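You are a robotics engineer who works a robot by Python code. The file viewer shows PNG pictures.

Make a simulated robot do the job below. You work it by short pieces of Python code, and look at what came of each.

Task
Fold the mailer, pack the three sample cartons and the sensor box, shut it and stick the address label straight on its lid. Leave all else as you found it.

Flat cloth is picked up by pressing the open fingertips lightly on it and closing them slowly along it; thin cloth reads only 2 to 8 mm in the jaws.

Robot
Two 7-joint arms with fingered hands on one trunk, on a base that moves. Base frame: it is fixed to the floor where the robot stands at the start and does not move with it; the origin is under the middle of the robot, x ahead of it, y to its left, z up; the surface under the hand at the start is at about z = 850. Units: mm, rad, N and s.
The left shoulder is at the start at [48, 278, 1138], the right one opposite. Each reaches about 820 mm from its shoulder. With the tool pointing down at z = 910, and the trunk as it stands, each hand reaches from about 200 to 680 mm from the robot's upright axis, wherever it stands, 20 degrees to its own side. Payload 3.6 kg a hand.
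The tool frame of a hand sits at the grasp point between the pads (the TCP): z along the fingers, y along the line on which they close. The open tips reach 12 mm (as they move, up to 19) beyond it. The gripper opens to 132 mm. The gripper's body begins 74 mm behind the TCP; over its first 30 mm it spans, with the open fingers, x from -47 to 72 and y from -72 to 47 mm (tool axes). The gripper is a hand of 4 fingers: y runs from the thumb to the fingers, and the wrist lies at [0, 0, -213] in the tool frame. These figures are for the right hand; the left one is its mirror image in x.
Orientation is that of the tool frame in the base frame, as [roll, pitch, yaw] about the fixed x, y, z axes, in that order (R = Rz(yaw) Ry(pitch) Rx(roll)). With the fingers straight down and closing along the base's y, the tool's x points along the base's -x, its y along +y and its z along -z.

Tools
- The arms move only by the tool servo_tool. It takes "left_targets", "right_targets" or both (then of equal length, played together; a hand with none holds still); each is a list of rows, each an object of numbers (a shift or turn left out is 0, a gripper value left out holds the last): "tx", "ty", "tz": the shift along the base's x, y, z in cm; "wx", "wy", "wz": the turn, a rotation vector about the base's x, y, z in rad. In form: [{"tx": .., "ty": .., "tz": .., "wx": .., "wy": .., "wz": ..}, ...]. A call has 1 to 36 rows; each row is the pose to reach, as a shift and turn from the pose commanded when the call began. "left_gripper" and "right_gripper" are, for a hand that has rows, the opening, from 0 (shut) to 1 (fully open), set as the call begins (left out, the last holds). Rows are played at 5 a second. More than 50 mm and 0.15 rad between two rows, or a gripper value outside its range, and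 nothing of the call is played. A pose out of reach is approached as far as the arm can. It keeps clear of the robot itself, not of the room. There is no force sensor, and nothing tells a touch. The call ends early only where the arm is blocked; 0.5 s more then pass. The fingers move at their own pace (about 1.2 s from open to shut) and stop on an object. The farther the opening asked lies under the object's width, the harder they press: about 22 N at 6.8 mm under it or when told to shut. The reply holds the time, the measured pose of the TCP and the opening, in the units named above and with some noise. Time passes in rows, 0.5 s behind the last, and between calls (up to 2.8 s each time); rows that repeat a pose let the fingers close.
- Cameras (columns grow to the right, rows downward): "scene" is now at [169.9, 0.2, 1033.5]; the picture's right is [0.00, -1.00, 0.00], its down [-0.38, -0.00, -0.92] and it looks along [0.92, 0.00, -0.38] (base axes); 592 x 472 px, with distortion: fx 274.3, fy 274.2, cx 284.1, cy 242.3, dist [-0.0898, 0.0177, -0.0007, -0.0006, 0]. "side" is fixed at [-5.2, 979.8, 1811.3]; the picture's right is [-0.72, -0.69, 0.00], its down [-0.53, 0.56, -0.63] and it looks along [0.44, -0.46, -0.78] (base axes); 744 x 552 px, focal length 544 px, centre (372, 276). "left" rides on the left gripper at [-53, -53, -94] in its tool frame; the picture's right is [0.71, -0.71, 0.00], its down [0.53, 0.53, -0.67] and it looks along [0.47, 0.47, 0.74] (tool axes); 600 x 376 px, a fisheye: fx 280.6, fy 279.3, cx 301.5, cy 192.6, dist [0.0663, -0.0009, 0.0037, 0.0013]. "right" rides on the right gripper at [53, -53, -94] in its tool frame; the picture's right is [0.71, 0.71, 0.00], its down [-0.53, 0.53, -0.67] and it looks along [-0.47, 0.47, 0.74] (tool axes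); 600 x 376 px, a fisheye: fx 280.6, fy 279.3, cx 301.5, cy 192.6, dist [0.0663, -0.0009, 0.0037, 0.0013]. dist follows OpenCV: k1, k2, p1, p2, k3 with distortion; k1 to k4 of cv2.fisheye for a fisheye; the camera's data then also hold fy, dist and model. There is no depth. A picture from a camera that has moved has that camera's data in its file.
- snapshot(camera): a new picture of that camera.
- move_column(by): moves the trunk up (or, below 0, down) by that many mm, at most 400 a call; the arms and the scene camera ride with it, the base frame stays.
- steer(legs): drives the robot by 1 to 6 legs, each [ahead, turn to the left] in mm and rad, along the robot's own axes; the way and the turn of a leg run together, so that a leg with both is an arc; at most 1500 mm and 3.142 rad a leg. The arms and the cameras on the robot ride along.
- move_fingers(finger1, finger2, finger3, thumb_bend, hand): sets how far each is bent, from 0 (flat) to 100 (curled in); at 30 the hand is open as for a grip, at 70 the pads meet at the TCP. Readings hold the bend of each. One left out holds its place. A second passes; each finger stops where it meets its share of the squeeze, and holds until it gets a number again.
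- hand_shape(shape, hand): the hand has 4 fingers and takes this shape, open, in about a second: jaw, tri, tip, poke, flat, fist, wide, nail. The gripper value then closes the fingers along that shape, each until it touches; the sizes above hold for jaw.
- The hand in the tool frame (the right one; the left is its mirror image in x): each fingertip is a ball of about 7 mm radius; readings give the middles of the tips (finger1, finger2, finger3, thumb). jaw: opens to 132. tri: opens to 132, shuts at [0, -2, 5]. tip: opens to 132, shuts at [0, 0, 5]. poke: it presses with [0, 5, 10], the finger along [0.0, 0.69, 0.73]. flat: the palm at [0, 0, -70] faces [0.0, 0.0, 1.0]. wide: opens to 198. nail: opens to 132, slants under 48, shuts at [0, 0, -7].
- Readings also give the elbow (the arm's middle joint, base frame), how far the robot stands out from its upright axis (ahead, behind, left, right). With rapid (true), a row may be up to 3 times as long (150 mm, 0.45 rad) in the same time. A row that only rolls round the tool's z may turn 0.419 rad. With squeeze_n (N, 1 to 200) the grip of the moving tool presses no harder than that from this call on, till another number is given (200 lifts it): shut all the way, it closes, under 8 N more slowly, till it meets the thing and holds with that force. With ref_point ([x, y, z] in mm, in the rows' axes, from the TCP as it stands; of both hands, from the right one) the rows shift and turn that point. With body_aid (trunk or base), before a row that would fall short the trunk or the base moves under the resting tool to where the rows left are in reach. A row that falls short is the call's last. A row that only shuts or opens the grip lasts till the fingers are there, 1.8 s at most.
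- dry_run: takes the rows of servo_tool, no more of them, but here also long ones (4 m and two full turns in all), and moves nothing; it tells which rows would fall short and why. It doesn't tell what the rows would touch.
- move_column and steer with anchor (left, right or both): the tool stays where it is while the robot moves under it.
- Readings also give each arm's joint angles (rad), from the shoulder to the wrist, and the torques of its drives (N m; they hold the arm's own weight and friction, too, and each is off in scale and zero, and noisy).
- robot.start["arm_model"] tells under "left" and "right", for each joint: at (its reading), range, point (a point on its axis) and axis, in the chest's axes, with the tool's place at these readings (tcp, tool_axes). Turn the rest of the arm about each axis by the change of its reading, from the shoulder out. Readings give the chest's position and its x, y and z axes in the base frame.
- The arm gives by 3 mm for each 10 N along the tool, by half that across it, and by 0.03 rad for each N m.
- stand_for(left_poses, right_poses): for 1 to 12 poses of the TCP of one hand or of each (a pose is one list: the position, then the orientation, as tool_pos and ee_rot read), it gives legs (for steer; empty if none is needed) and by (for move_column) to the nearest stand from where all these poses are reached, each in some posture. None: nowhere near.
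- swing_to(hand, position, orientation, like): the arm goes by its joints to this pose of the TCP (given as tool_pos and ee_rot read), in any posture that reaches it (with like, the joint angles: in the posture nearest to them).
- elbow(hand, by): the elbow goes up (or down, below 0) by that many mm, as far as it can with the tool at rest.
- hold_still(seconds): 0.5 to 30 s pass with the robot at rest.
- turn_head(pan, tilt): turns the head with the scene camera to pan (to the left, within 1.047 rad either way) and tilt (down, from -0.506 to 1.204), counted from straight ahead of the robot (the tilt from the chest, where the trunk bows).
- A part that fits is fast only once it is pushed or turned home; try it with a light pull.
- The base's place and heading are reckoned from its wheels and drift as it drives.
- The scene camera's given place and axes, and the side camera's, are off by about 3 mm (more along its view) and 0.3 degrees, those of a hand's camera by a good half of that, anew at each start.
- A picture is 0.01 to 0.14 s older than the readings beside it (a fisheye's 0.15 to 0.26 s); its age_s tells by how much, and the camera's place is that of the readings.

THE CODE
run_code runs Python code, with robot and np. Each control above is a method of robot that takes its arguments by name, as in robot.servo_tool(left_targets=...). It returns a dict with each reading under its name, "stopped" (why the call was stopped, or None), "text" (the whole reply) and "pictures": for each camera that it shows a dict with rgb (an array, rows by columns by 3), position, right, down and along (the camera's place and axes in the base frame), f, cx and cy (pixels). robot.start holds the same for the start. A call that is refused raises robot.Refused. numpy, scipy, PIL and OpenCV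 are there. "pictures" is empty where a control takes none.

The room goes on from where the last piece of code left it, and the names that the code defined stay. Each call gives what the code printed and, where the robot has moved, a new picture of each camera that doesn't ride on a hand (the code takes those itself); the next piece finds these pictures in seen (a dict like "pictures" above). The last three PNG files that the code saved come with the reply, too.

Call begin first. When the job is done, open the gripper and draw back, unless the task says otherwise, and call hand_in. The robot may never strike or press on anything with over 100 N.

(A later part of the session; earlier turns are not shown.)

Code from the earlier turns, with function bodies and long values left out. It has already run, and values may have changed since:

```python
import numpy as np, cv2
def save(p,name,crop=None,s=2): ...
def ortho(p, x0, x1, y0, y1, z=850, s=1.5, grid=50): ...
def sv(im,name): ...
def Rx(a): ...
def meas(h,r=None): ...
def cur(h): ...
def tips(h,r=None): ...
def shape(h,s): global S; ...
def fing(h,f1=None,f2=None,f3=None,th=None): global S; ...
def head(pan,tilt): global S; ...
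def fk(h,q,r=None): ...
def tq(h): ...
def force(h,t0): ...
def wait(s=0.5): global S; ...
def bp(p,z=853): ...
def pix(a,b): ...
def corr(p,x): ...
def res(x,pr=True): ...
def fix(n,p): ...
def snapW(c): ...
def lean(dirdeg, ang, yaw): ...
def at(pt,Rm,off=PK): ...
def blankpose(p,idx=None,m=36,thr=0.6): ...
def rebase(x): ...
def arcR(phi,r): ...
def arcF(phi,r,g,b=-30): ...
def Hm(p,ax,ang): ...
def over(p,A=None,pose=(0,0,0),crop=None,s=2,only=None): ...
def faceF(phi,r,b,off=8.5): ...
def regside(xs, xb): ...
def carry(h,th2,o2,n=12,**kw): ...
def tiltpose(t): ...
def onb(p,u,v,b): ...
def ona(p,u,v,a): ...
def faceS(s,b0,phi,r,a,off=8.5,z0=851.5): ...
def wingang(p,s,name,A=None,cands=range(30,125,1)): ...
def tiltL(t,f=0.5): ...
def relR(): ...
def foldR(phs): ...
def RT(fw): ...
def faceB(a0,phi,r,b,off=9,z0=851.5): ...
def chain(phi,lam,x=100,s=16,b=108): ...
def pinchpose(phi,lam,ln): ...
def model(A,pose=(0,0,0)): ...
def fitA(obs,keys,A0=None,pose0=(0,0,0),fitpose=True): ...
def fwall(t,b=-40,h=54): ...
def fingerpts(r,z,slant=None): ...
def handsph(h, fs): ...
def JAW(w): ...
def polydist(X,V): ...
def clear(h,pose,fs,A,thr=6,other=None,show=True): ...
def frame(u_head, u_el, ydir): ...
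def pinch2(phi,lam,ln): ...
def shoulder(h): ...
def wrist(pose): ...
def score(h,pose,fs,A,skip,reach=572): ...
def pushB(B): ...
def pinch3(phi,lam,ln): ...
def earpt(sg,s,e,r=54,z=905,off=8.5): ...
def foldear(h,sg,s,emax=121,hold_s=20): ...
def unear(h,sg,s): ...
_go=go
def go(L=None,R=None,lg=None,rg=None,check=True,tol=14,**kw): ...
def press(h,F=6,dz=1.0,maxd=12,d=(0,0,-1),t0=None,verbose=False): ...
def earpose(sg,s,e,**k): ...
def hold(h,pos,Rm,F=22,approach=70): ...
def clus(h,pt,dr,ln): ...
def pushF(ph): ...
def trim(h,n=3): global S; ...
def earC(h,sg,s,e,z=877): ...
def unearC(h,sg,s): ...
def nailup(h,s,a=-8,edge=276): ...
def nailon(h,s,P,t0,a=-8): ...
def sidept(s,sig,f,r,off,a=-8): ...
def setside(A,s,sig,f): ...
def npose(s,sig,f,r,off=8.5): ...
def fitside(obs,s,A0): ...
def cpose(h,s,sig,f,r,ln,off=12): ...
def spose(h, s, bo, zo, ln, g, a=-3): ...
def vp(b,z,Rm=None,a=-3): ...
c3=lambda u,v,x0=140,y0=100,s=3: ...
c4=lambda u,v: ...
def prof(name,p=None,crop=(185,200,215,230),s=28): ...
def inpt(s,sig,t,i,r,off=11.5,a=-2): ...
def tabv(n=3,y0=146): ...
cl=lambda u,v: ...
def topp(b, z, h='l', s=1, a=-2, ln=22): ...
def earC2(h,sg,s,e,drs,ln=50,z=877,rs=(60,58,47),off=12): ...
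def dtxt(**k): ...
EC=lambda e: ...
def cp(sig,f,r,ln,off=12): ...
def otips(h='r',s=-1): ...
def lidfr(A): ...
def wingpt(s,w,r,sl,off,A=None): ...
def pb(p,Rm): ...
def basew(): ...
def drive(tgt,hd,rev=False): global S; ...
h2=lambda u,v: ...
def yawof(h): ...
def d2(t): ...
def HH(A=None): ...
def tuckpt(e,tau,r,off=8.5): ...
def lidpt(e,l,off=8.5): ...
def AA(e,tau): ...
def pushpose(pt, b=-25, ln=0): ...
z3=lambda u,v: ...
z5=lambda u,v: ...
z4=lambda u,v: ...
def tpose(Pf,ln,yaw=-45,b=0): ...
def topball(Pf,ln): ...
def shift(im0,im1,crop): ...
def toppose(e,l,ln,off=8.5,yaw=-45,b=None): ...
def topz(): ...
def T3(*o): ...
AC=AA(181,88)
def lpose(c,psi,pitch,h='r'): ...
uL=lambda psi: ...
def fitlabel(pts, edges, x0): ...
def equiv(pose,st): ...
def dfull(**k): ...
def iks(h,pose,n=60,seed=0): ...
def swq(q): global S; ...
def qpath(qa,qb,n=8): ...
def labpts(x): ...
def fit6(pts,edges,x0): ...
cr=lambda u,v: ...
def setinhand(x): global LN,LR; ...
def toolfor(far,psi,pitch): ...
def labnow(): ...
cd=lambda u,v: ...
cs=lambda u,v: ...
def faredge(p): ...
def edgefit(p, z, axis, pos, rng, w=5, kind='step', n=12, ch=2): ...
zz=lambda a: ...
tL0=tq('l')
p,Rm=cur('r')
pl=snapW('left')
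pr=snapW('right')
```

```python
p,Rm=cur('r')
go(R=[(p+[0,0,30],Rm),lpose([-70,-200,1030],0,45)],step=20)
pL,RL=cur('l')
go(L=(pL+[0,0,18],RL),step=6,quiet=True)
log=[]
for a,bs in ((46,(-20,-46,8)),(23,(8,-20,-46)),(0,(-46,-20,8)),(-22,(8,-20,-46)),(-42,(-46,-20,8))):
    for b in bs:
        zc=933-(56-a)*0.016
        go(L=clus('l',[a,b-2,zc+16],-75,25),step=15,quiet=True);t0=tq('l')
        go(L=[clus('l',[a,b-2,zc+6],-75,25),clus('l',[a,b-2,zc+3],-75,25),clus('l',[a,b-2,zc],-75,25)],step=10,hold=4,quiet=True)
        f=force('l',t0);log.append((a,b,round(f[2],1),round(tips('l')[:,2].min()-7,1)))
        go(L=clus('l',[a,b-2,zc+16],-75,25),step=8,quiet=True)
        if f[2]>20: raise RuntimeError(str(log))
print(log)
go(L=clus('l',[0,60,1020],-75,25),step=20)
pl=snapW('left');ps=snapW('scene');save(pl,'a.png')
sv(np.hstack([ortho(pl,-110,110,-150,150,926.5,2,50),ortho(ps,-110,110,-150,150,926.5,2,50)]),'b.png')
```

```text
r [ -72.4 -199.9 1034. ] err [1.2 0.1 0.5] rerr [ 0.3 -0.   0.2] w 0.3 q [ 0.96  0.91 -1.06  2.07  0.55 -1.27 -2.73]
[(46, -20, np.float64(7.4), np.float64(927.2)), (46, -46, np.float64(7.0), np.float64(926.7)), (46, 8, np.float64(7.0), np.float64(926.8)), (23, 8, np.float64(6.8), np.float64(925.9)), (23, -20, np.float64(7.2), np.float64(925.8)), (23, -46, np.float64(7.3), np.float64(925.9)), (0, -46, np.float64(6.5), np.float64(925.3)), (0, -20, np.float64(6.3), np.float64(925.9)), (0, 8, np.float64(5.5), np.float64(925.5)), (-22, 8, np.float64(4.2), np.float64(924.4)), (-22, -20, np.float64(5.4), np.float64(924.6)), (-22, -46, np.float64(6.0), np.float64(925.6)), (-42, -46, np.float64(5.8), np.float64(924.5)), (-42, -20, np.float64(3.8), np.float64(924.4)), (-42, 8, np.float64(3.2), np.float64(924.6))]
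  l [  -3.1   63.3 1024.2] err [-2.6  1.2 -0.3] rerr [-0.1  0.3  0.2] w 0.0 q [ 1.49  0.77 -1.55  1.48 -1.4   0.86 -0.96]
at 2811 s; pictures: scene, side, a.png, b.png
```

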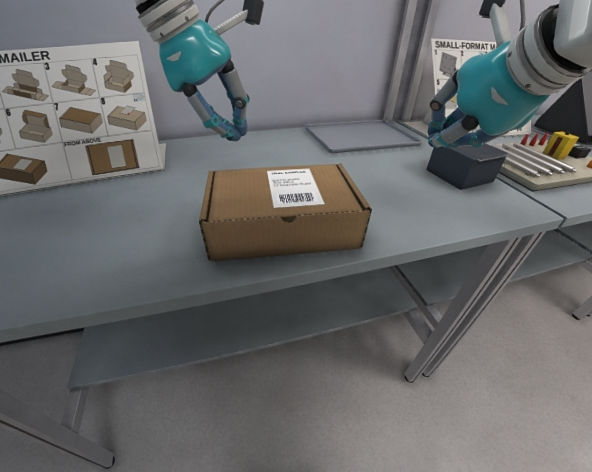

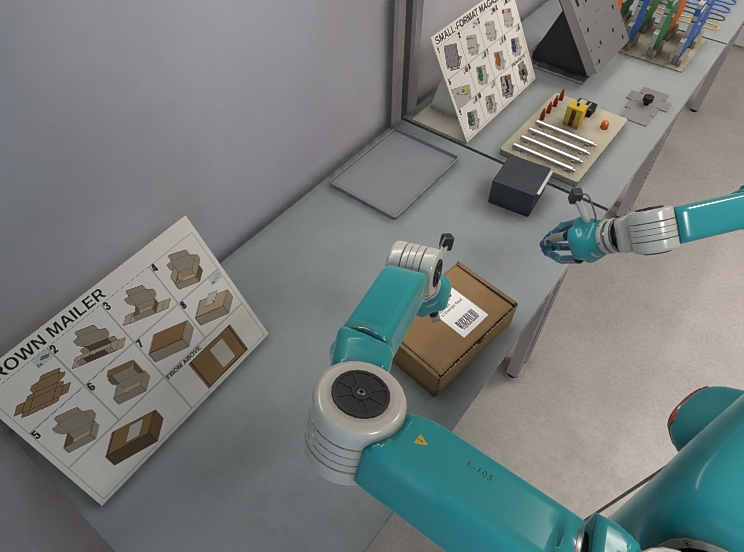

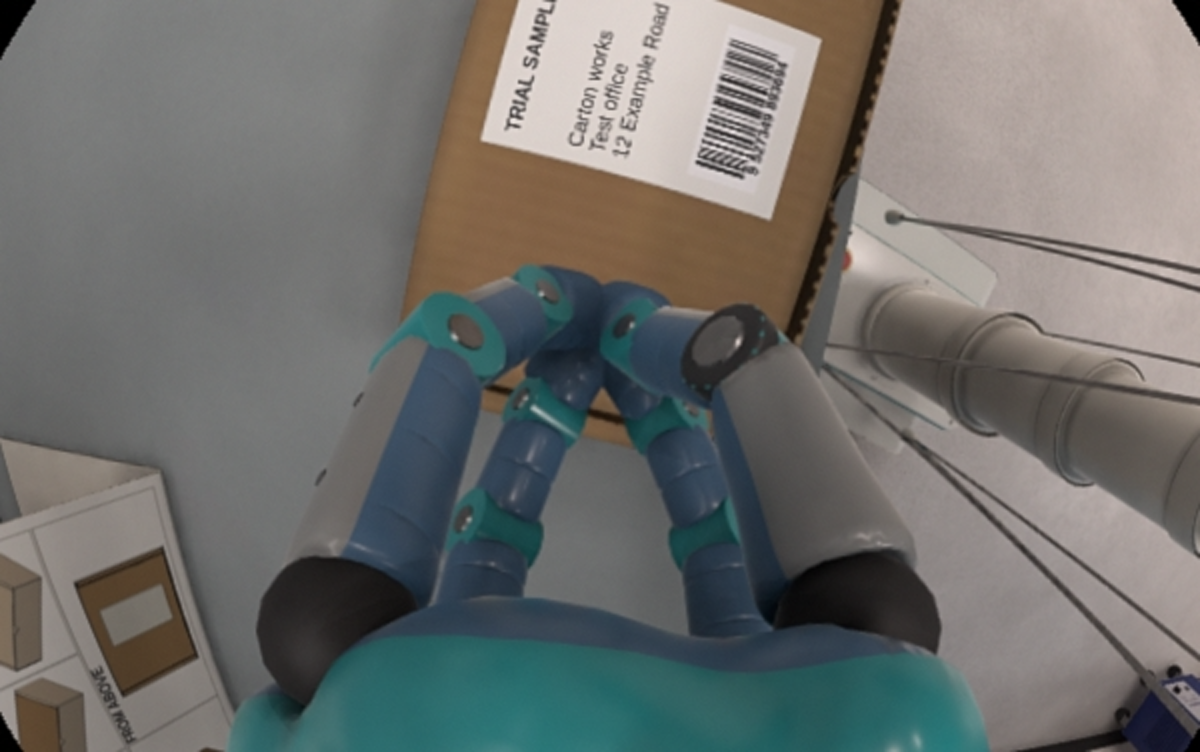

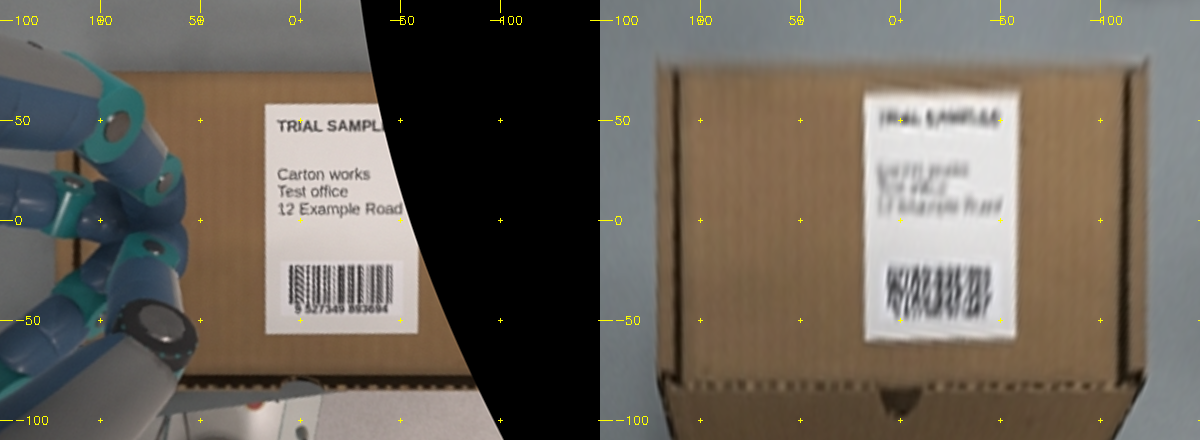

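```python
def rel(p):
    return dict(right=edgefit(p,926,'a',-58.5,(-45,50),w=8),groove=edgefit(p,926,'a',-112,(-50,10),w=6,kind='dark',ch=0))
for a,b in ((0,-20),(-38,-20),(-40,4),(-40,-44),(38,-20)):
    zc=933-(56-a)*0.025
    go(L=[clus('l',[a,b-2,zc+25],-75,25),clus('l',[a,b-2,zc+9],-75,25)],step=15,quiet=True);t0=tq('l')
    go(L=clus('l',[a,b-2,zc+1],-75,25),step=3,quiet=True)
    press('l',F=12,dz=1.5,maxd=7.5,t0=t0);wait(1.5)
    go(L=clus('l',[a,b-2,zc+18],-75,25),step=8,quiet=True)
go(L=clus('l',[0,-22,945],-75,25),step=12,quiet=True);t0=tq('l')
pA=snapW('left');sA=snapW('scene');print(rel(pA))
go(L=clus('l',[0,-22,937],-75,25),step=3,quiet=True)
press('l',F=3,dz=1,maxd=6,t0=t0)
p,Rm=cur('l')
for d in (2,4,6):
    _go(L=(p+[0,d,0],Rm),quiet=True);print(force('l',t0),meas('l')[0])
go(L=(p+[0,6,14],Rm),step=5,quiet=True)
go(L=clus('l',[0,-22,945],-75,25),quiet=True)
pB=snapW('left');sB=snapW('scene');print(rel(pB))
sv(np.hstack([ortho(sA,-110,110,-150,150,926.5,2,50),ortho(sB,-110,110,-150,150,926.5,2,50)]),'b.png')
```

```text
press l at [ -0.55 -19.96 932.63] meas [  0.57 -19.84 938.9 ] F [-3.82  5.33 14.31]
press l at [-38.55 -19.96 931.68] meas [-37.71 -21.17 939.4 ] F [-3.21  3.77 14.89]
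press l at [-40.55   4.04 931.63] meas [-39.7    3.58 938.2 ] F [-1.89  3.56 13.16]
press l at [-40.55 -43.96 933.13] meas [-39.66 -44.45 937.9 ] F [-1.8   3.7  12.36]
press l at [ 37.45 -19.96 933.58] meas [ 37.5  -20.15 942.2 ] F [-2.75  3.82 13.41]
code259:13: RuntimeWarning: invalid value encountered in scalar divide
  g=np.clip(g-0.6*g.max(),0,None);out.append((t,(g*s_).sum()/g.sum()))
{'right': (0.09, -56.8, 0.02), 'groove': (nan, nan, nan)}
press l at [ -0.55 -19.96 938.53] meas [ -0.02 -20.06 940.7 ] F [-0.21  0.92  3.15]
[-0.31 -0.8   3.45] [  0.23 -18.45 941.3 ]
[-0.15 -1.5   4.57] [ -0.39 -18.07 940.7 ]
[-0.25 -1.57  4.75] [  0.37 -13.64 939.9 ]
{'right': (0.53, -60.7, 1.89), 'groove': (4.34, -114.1, 2.1)}
at 2848 s; pictures: scene, side, b.png
```

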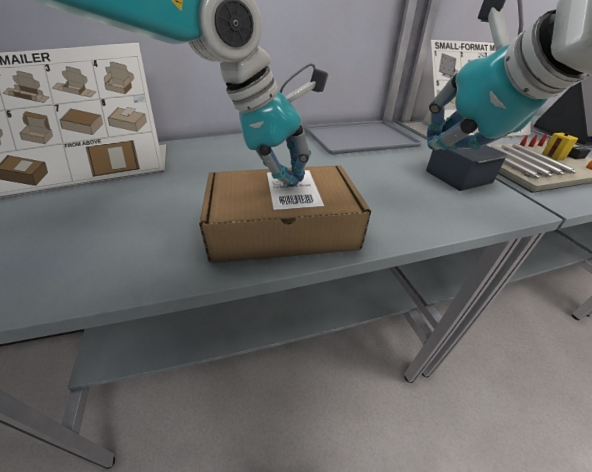

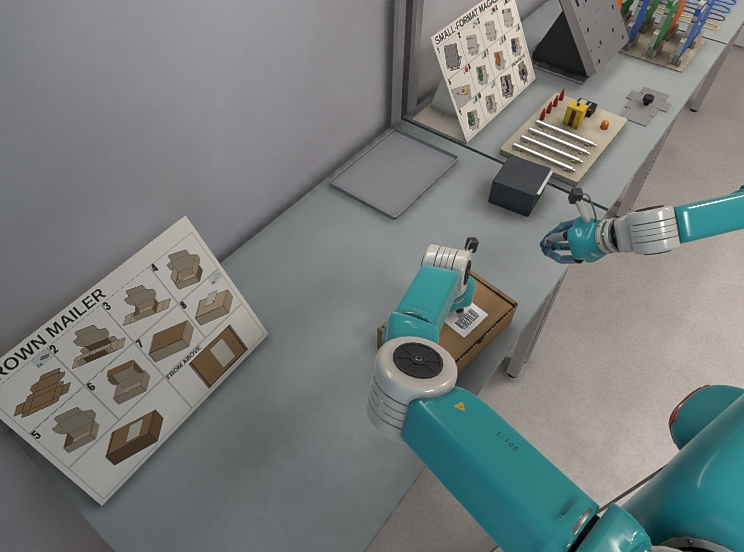

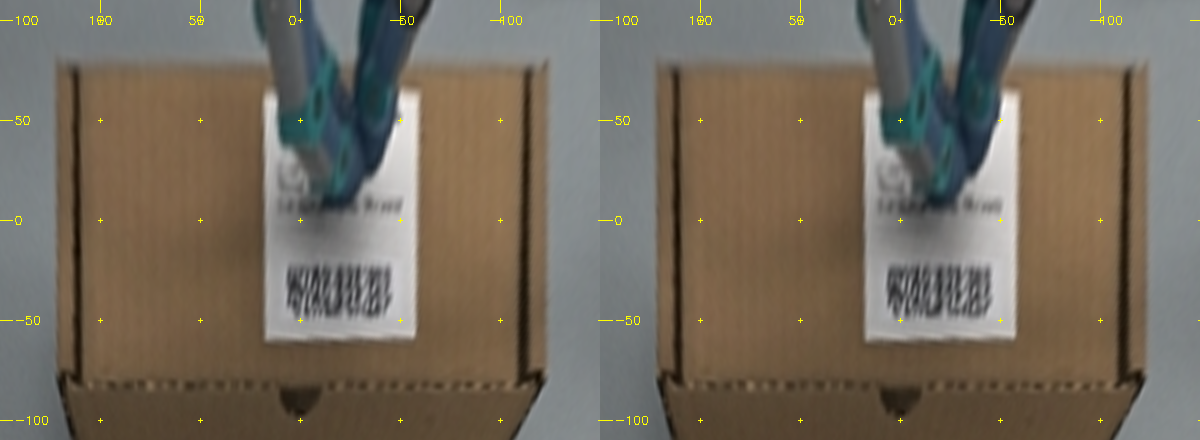

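```python
go(L=[clus('l',[0,-22,1000],-75,25),clus('l',[-20,-70,1060],-75,25)],R=lpose([-110,-280,1060],0,45),step=20)
pl=snapW('left');save(pl,'a.png')
go(L=[clus('l',[-60,150,1090],-60,20),clus('l',[-130,330,1090],-30,10)],step=25)
go(L=cur('l'),R=cur('r'),lg=1,rg=1,hold=6)
wait(5)
ps=snapW('scene');pd=snapW('side')
sv(np.hstack([ortho(pd,-110,110,-150,150,926.5,2,50),ortho(ps,-110,110,-150,150,926.5,2,50)]),'b.png')
save(ps,'c.png',crop=(180,140,400,280),s=5)
for nm,p_ in (('side',pd),('scene',ps)):
    print(nm,'label L',edgefit(p_,926,'a',18.5,(-48,50),w=8),'R',edgefit(p_,926,'a',-58,(-48,50),w=8),'groove L',edgefit(p_,926,'a',112.5,(-60,60),w=5,kind='dark',ch=0),'R',edgefit(p_,926,'a',-112,(-60,60),w=5,kind='dark',ch=0))
```

```text
l [ -21.4  -68.  1065.9] err [-0.8 -0.   1.4] rerr [-0.1  0.2  0.1] w 0.0 q [ 1.62  0.43 -1.5   1.22 -1.39  0.96 -0.84]
  r [-112.9 -281.  1062.6] err [ 0.7 -1.  -0.9] rerr [ 0.2 -0.1  0.4] w 0.3 q [ 0.88  1.23 -0.98  2.22  0.68 -1.12 -2.78]
  l [-131.2  328.  1096.3] err [-0.4 -2.4  1.4] rerr [-0.   0.1  0.2] w 0.0 q [ 1.68  1.61 -1.71  2.27 -1.5   1.14 -0.15]
  l [-131.1  327.9 1096.5] err [-0.3 -2.5  1.6] rerr [-0.1 -0.   0.1] w 131.2 q [ 1.69  1.61 -1.71  2.27 -1.5   1.14 -0.15]
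  r [-113.1 -280.9 1062.7] err [ 0.5 -0.9 -0.8] rerr [ 0.2 -0.1  0.4] w 130.9 q [ 0.88  1.23 -0.98  2.22  0.68 -1.12 -2.78]
side label L (0.05, 20.7, 0.1) R (-0.15, -55.9, 0.05) groove L (0.34, 114.5, 0.08) R (0.12, -109.8, 0.12)
scene label L (0.13, 17.8, 0.15) R (-0.79, -58.5, 0.09) groove L (0.48, 111.8, 0.12) R (-0.94, -112.5, 0.06)
at 2862 s; pictures: scene, side, a.png, b.png, c.png
```

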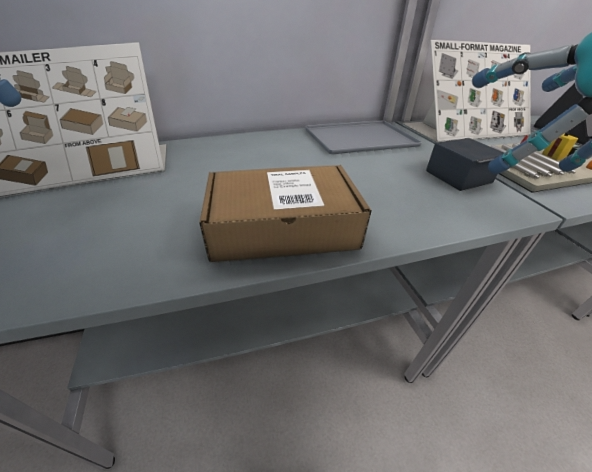

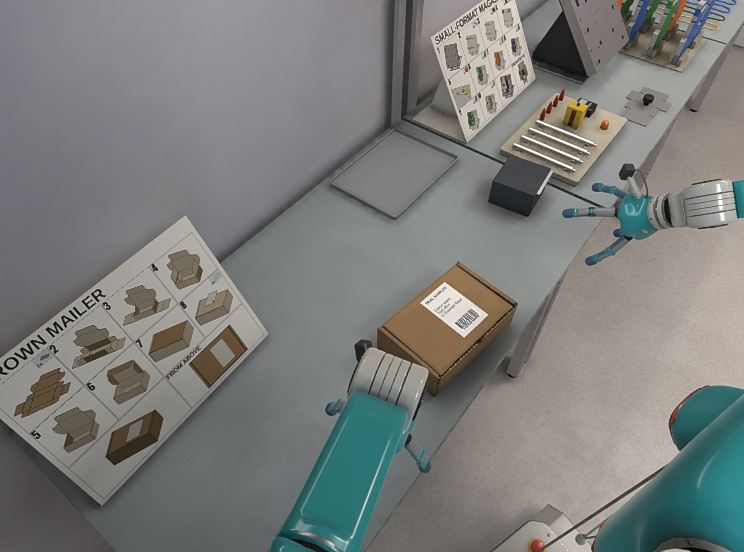

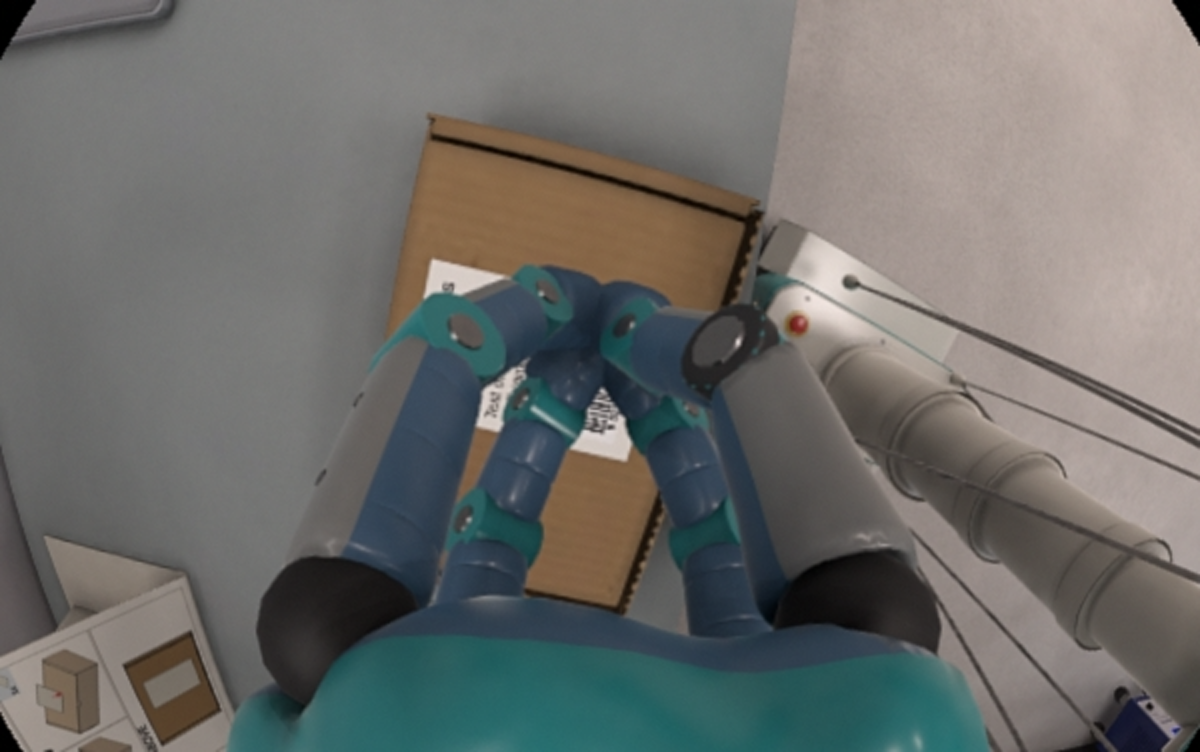

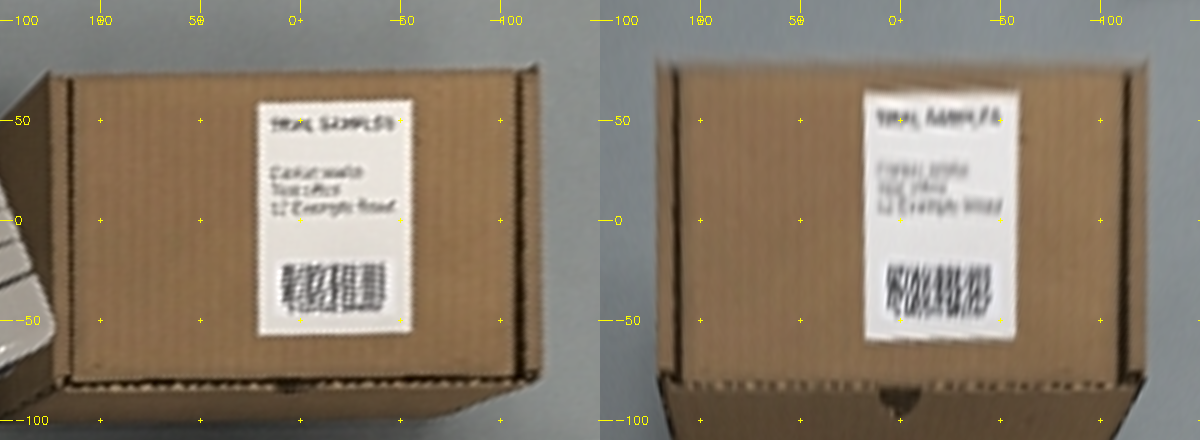

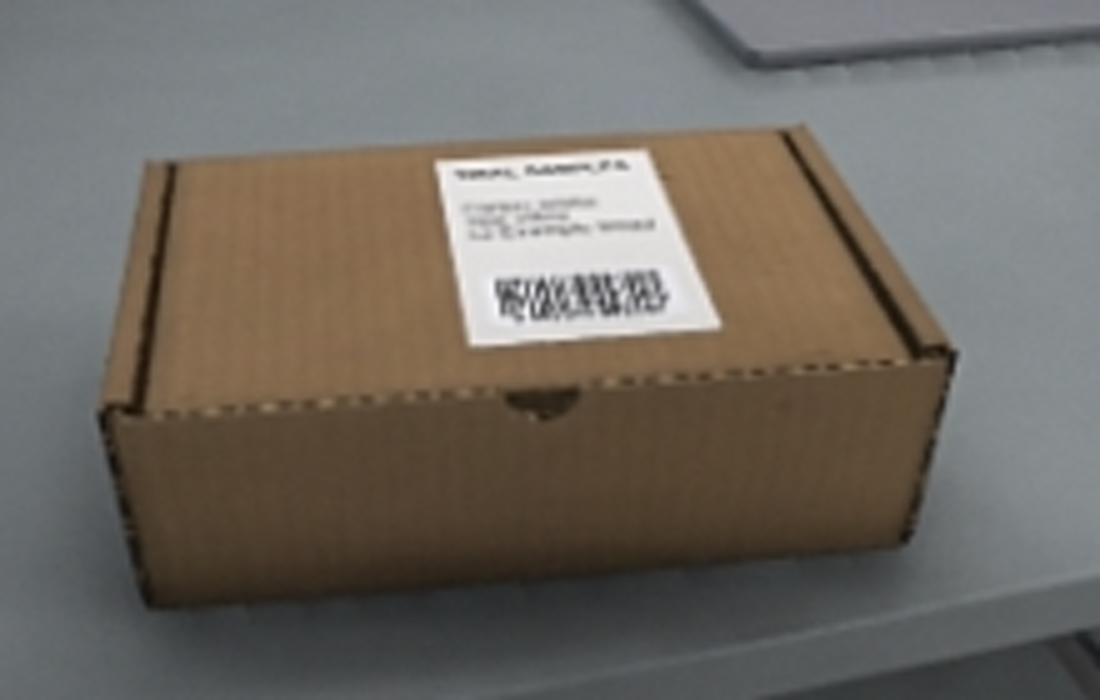

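```python
a0=robot.start['pictures']['side']['rgb'];a1=pd['rgb']
sv(np.hstack([a0,a1]),'a.png')
sv(np.clip(np.abs(a0.astype(int)-a1.astype(int))*3,0,255).astype(np.uint8),'b.png')
```

```text
at 2862 s; pictures: a.png, b.png
```

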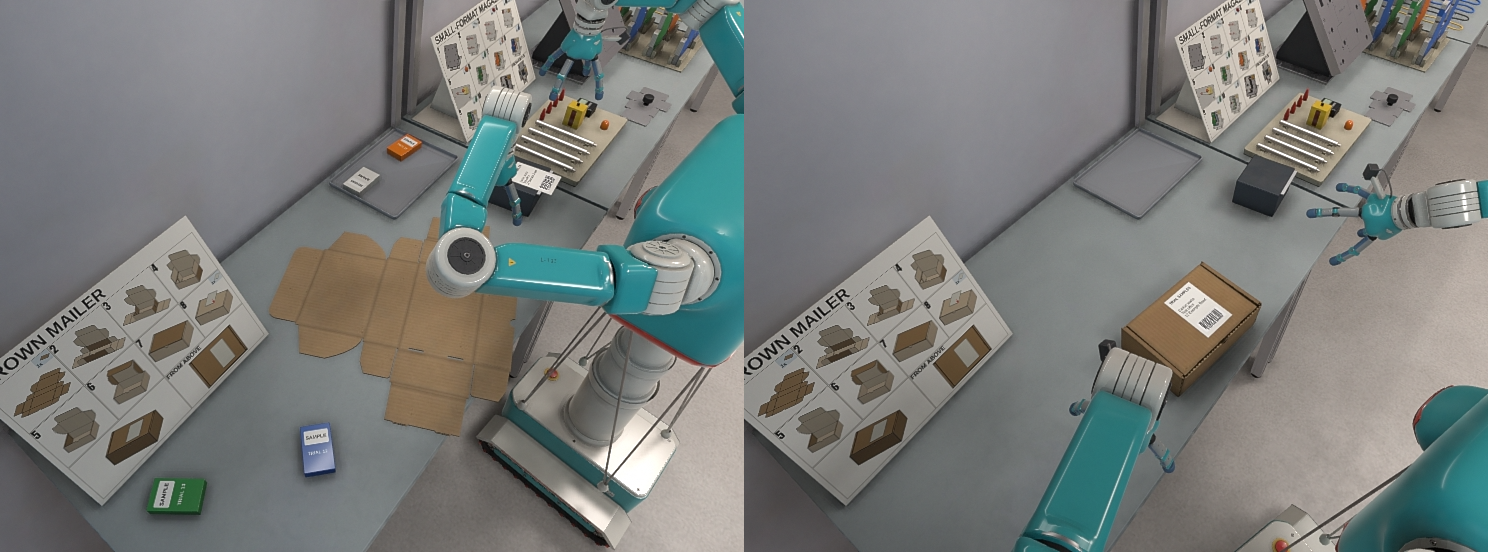

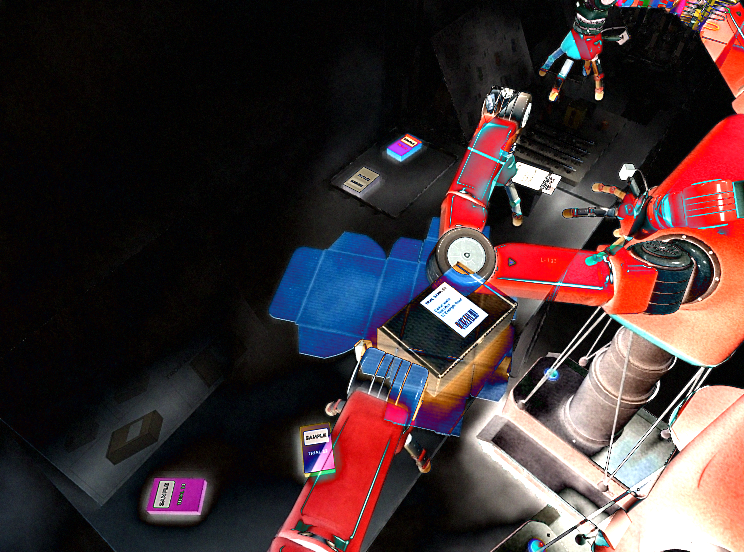

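Request:
hand_in()

```text
Handed in.
```

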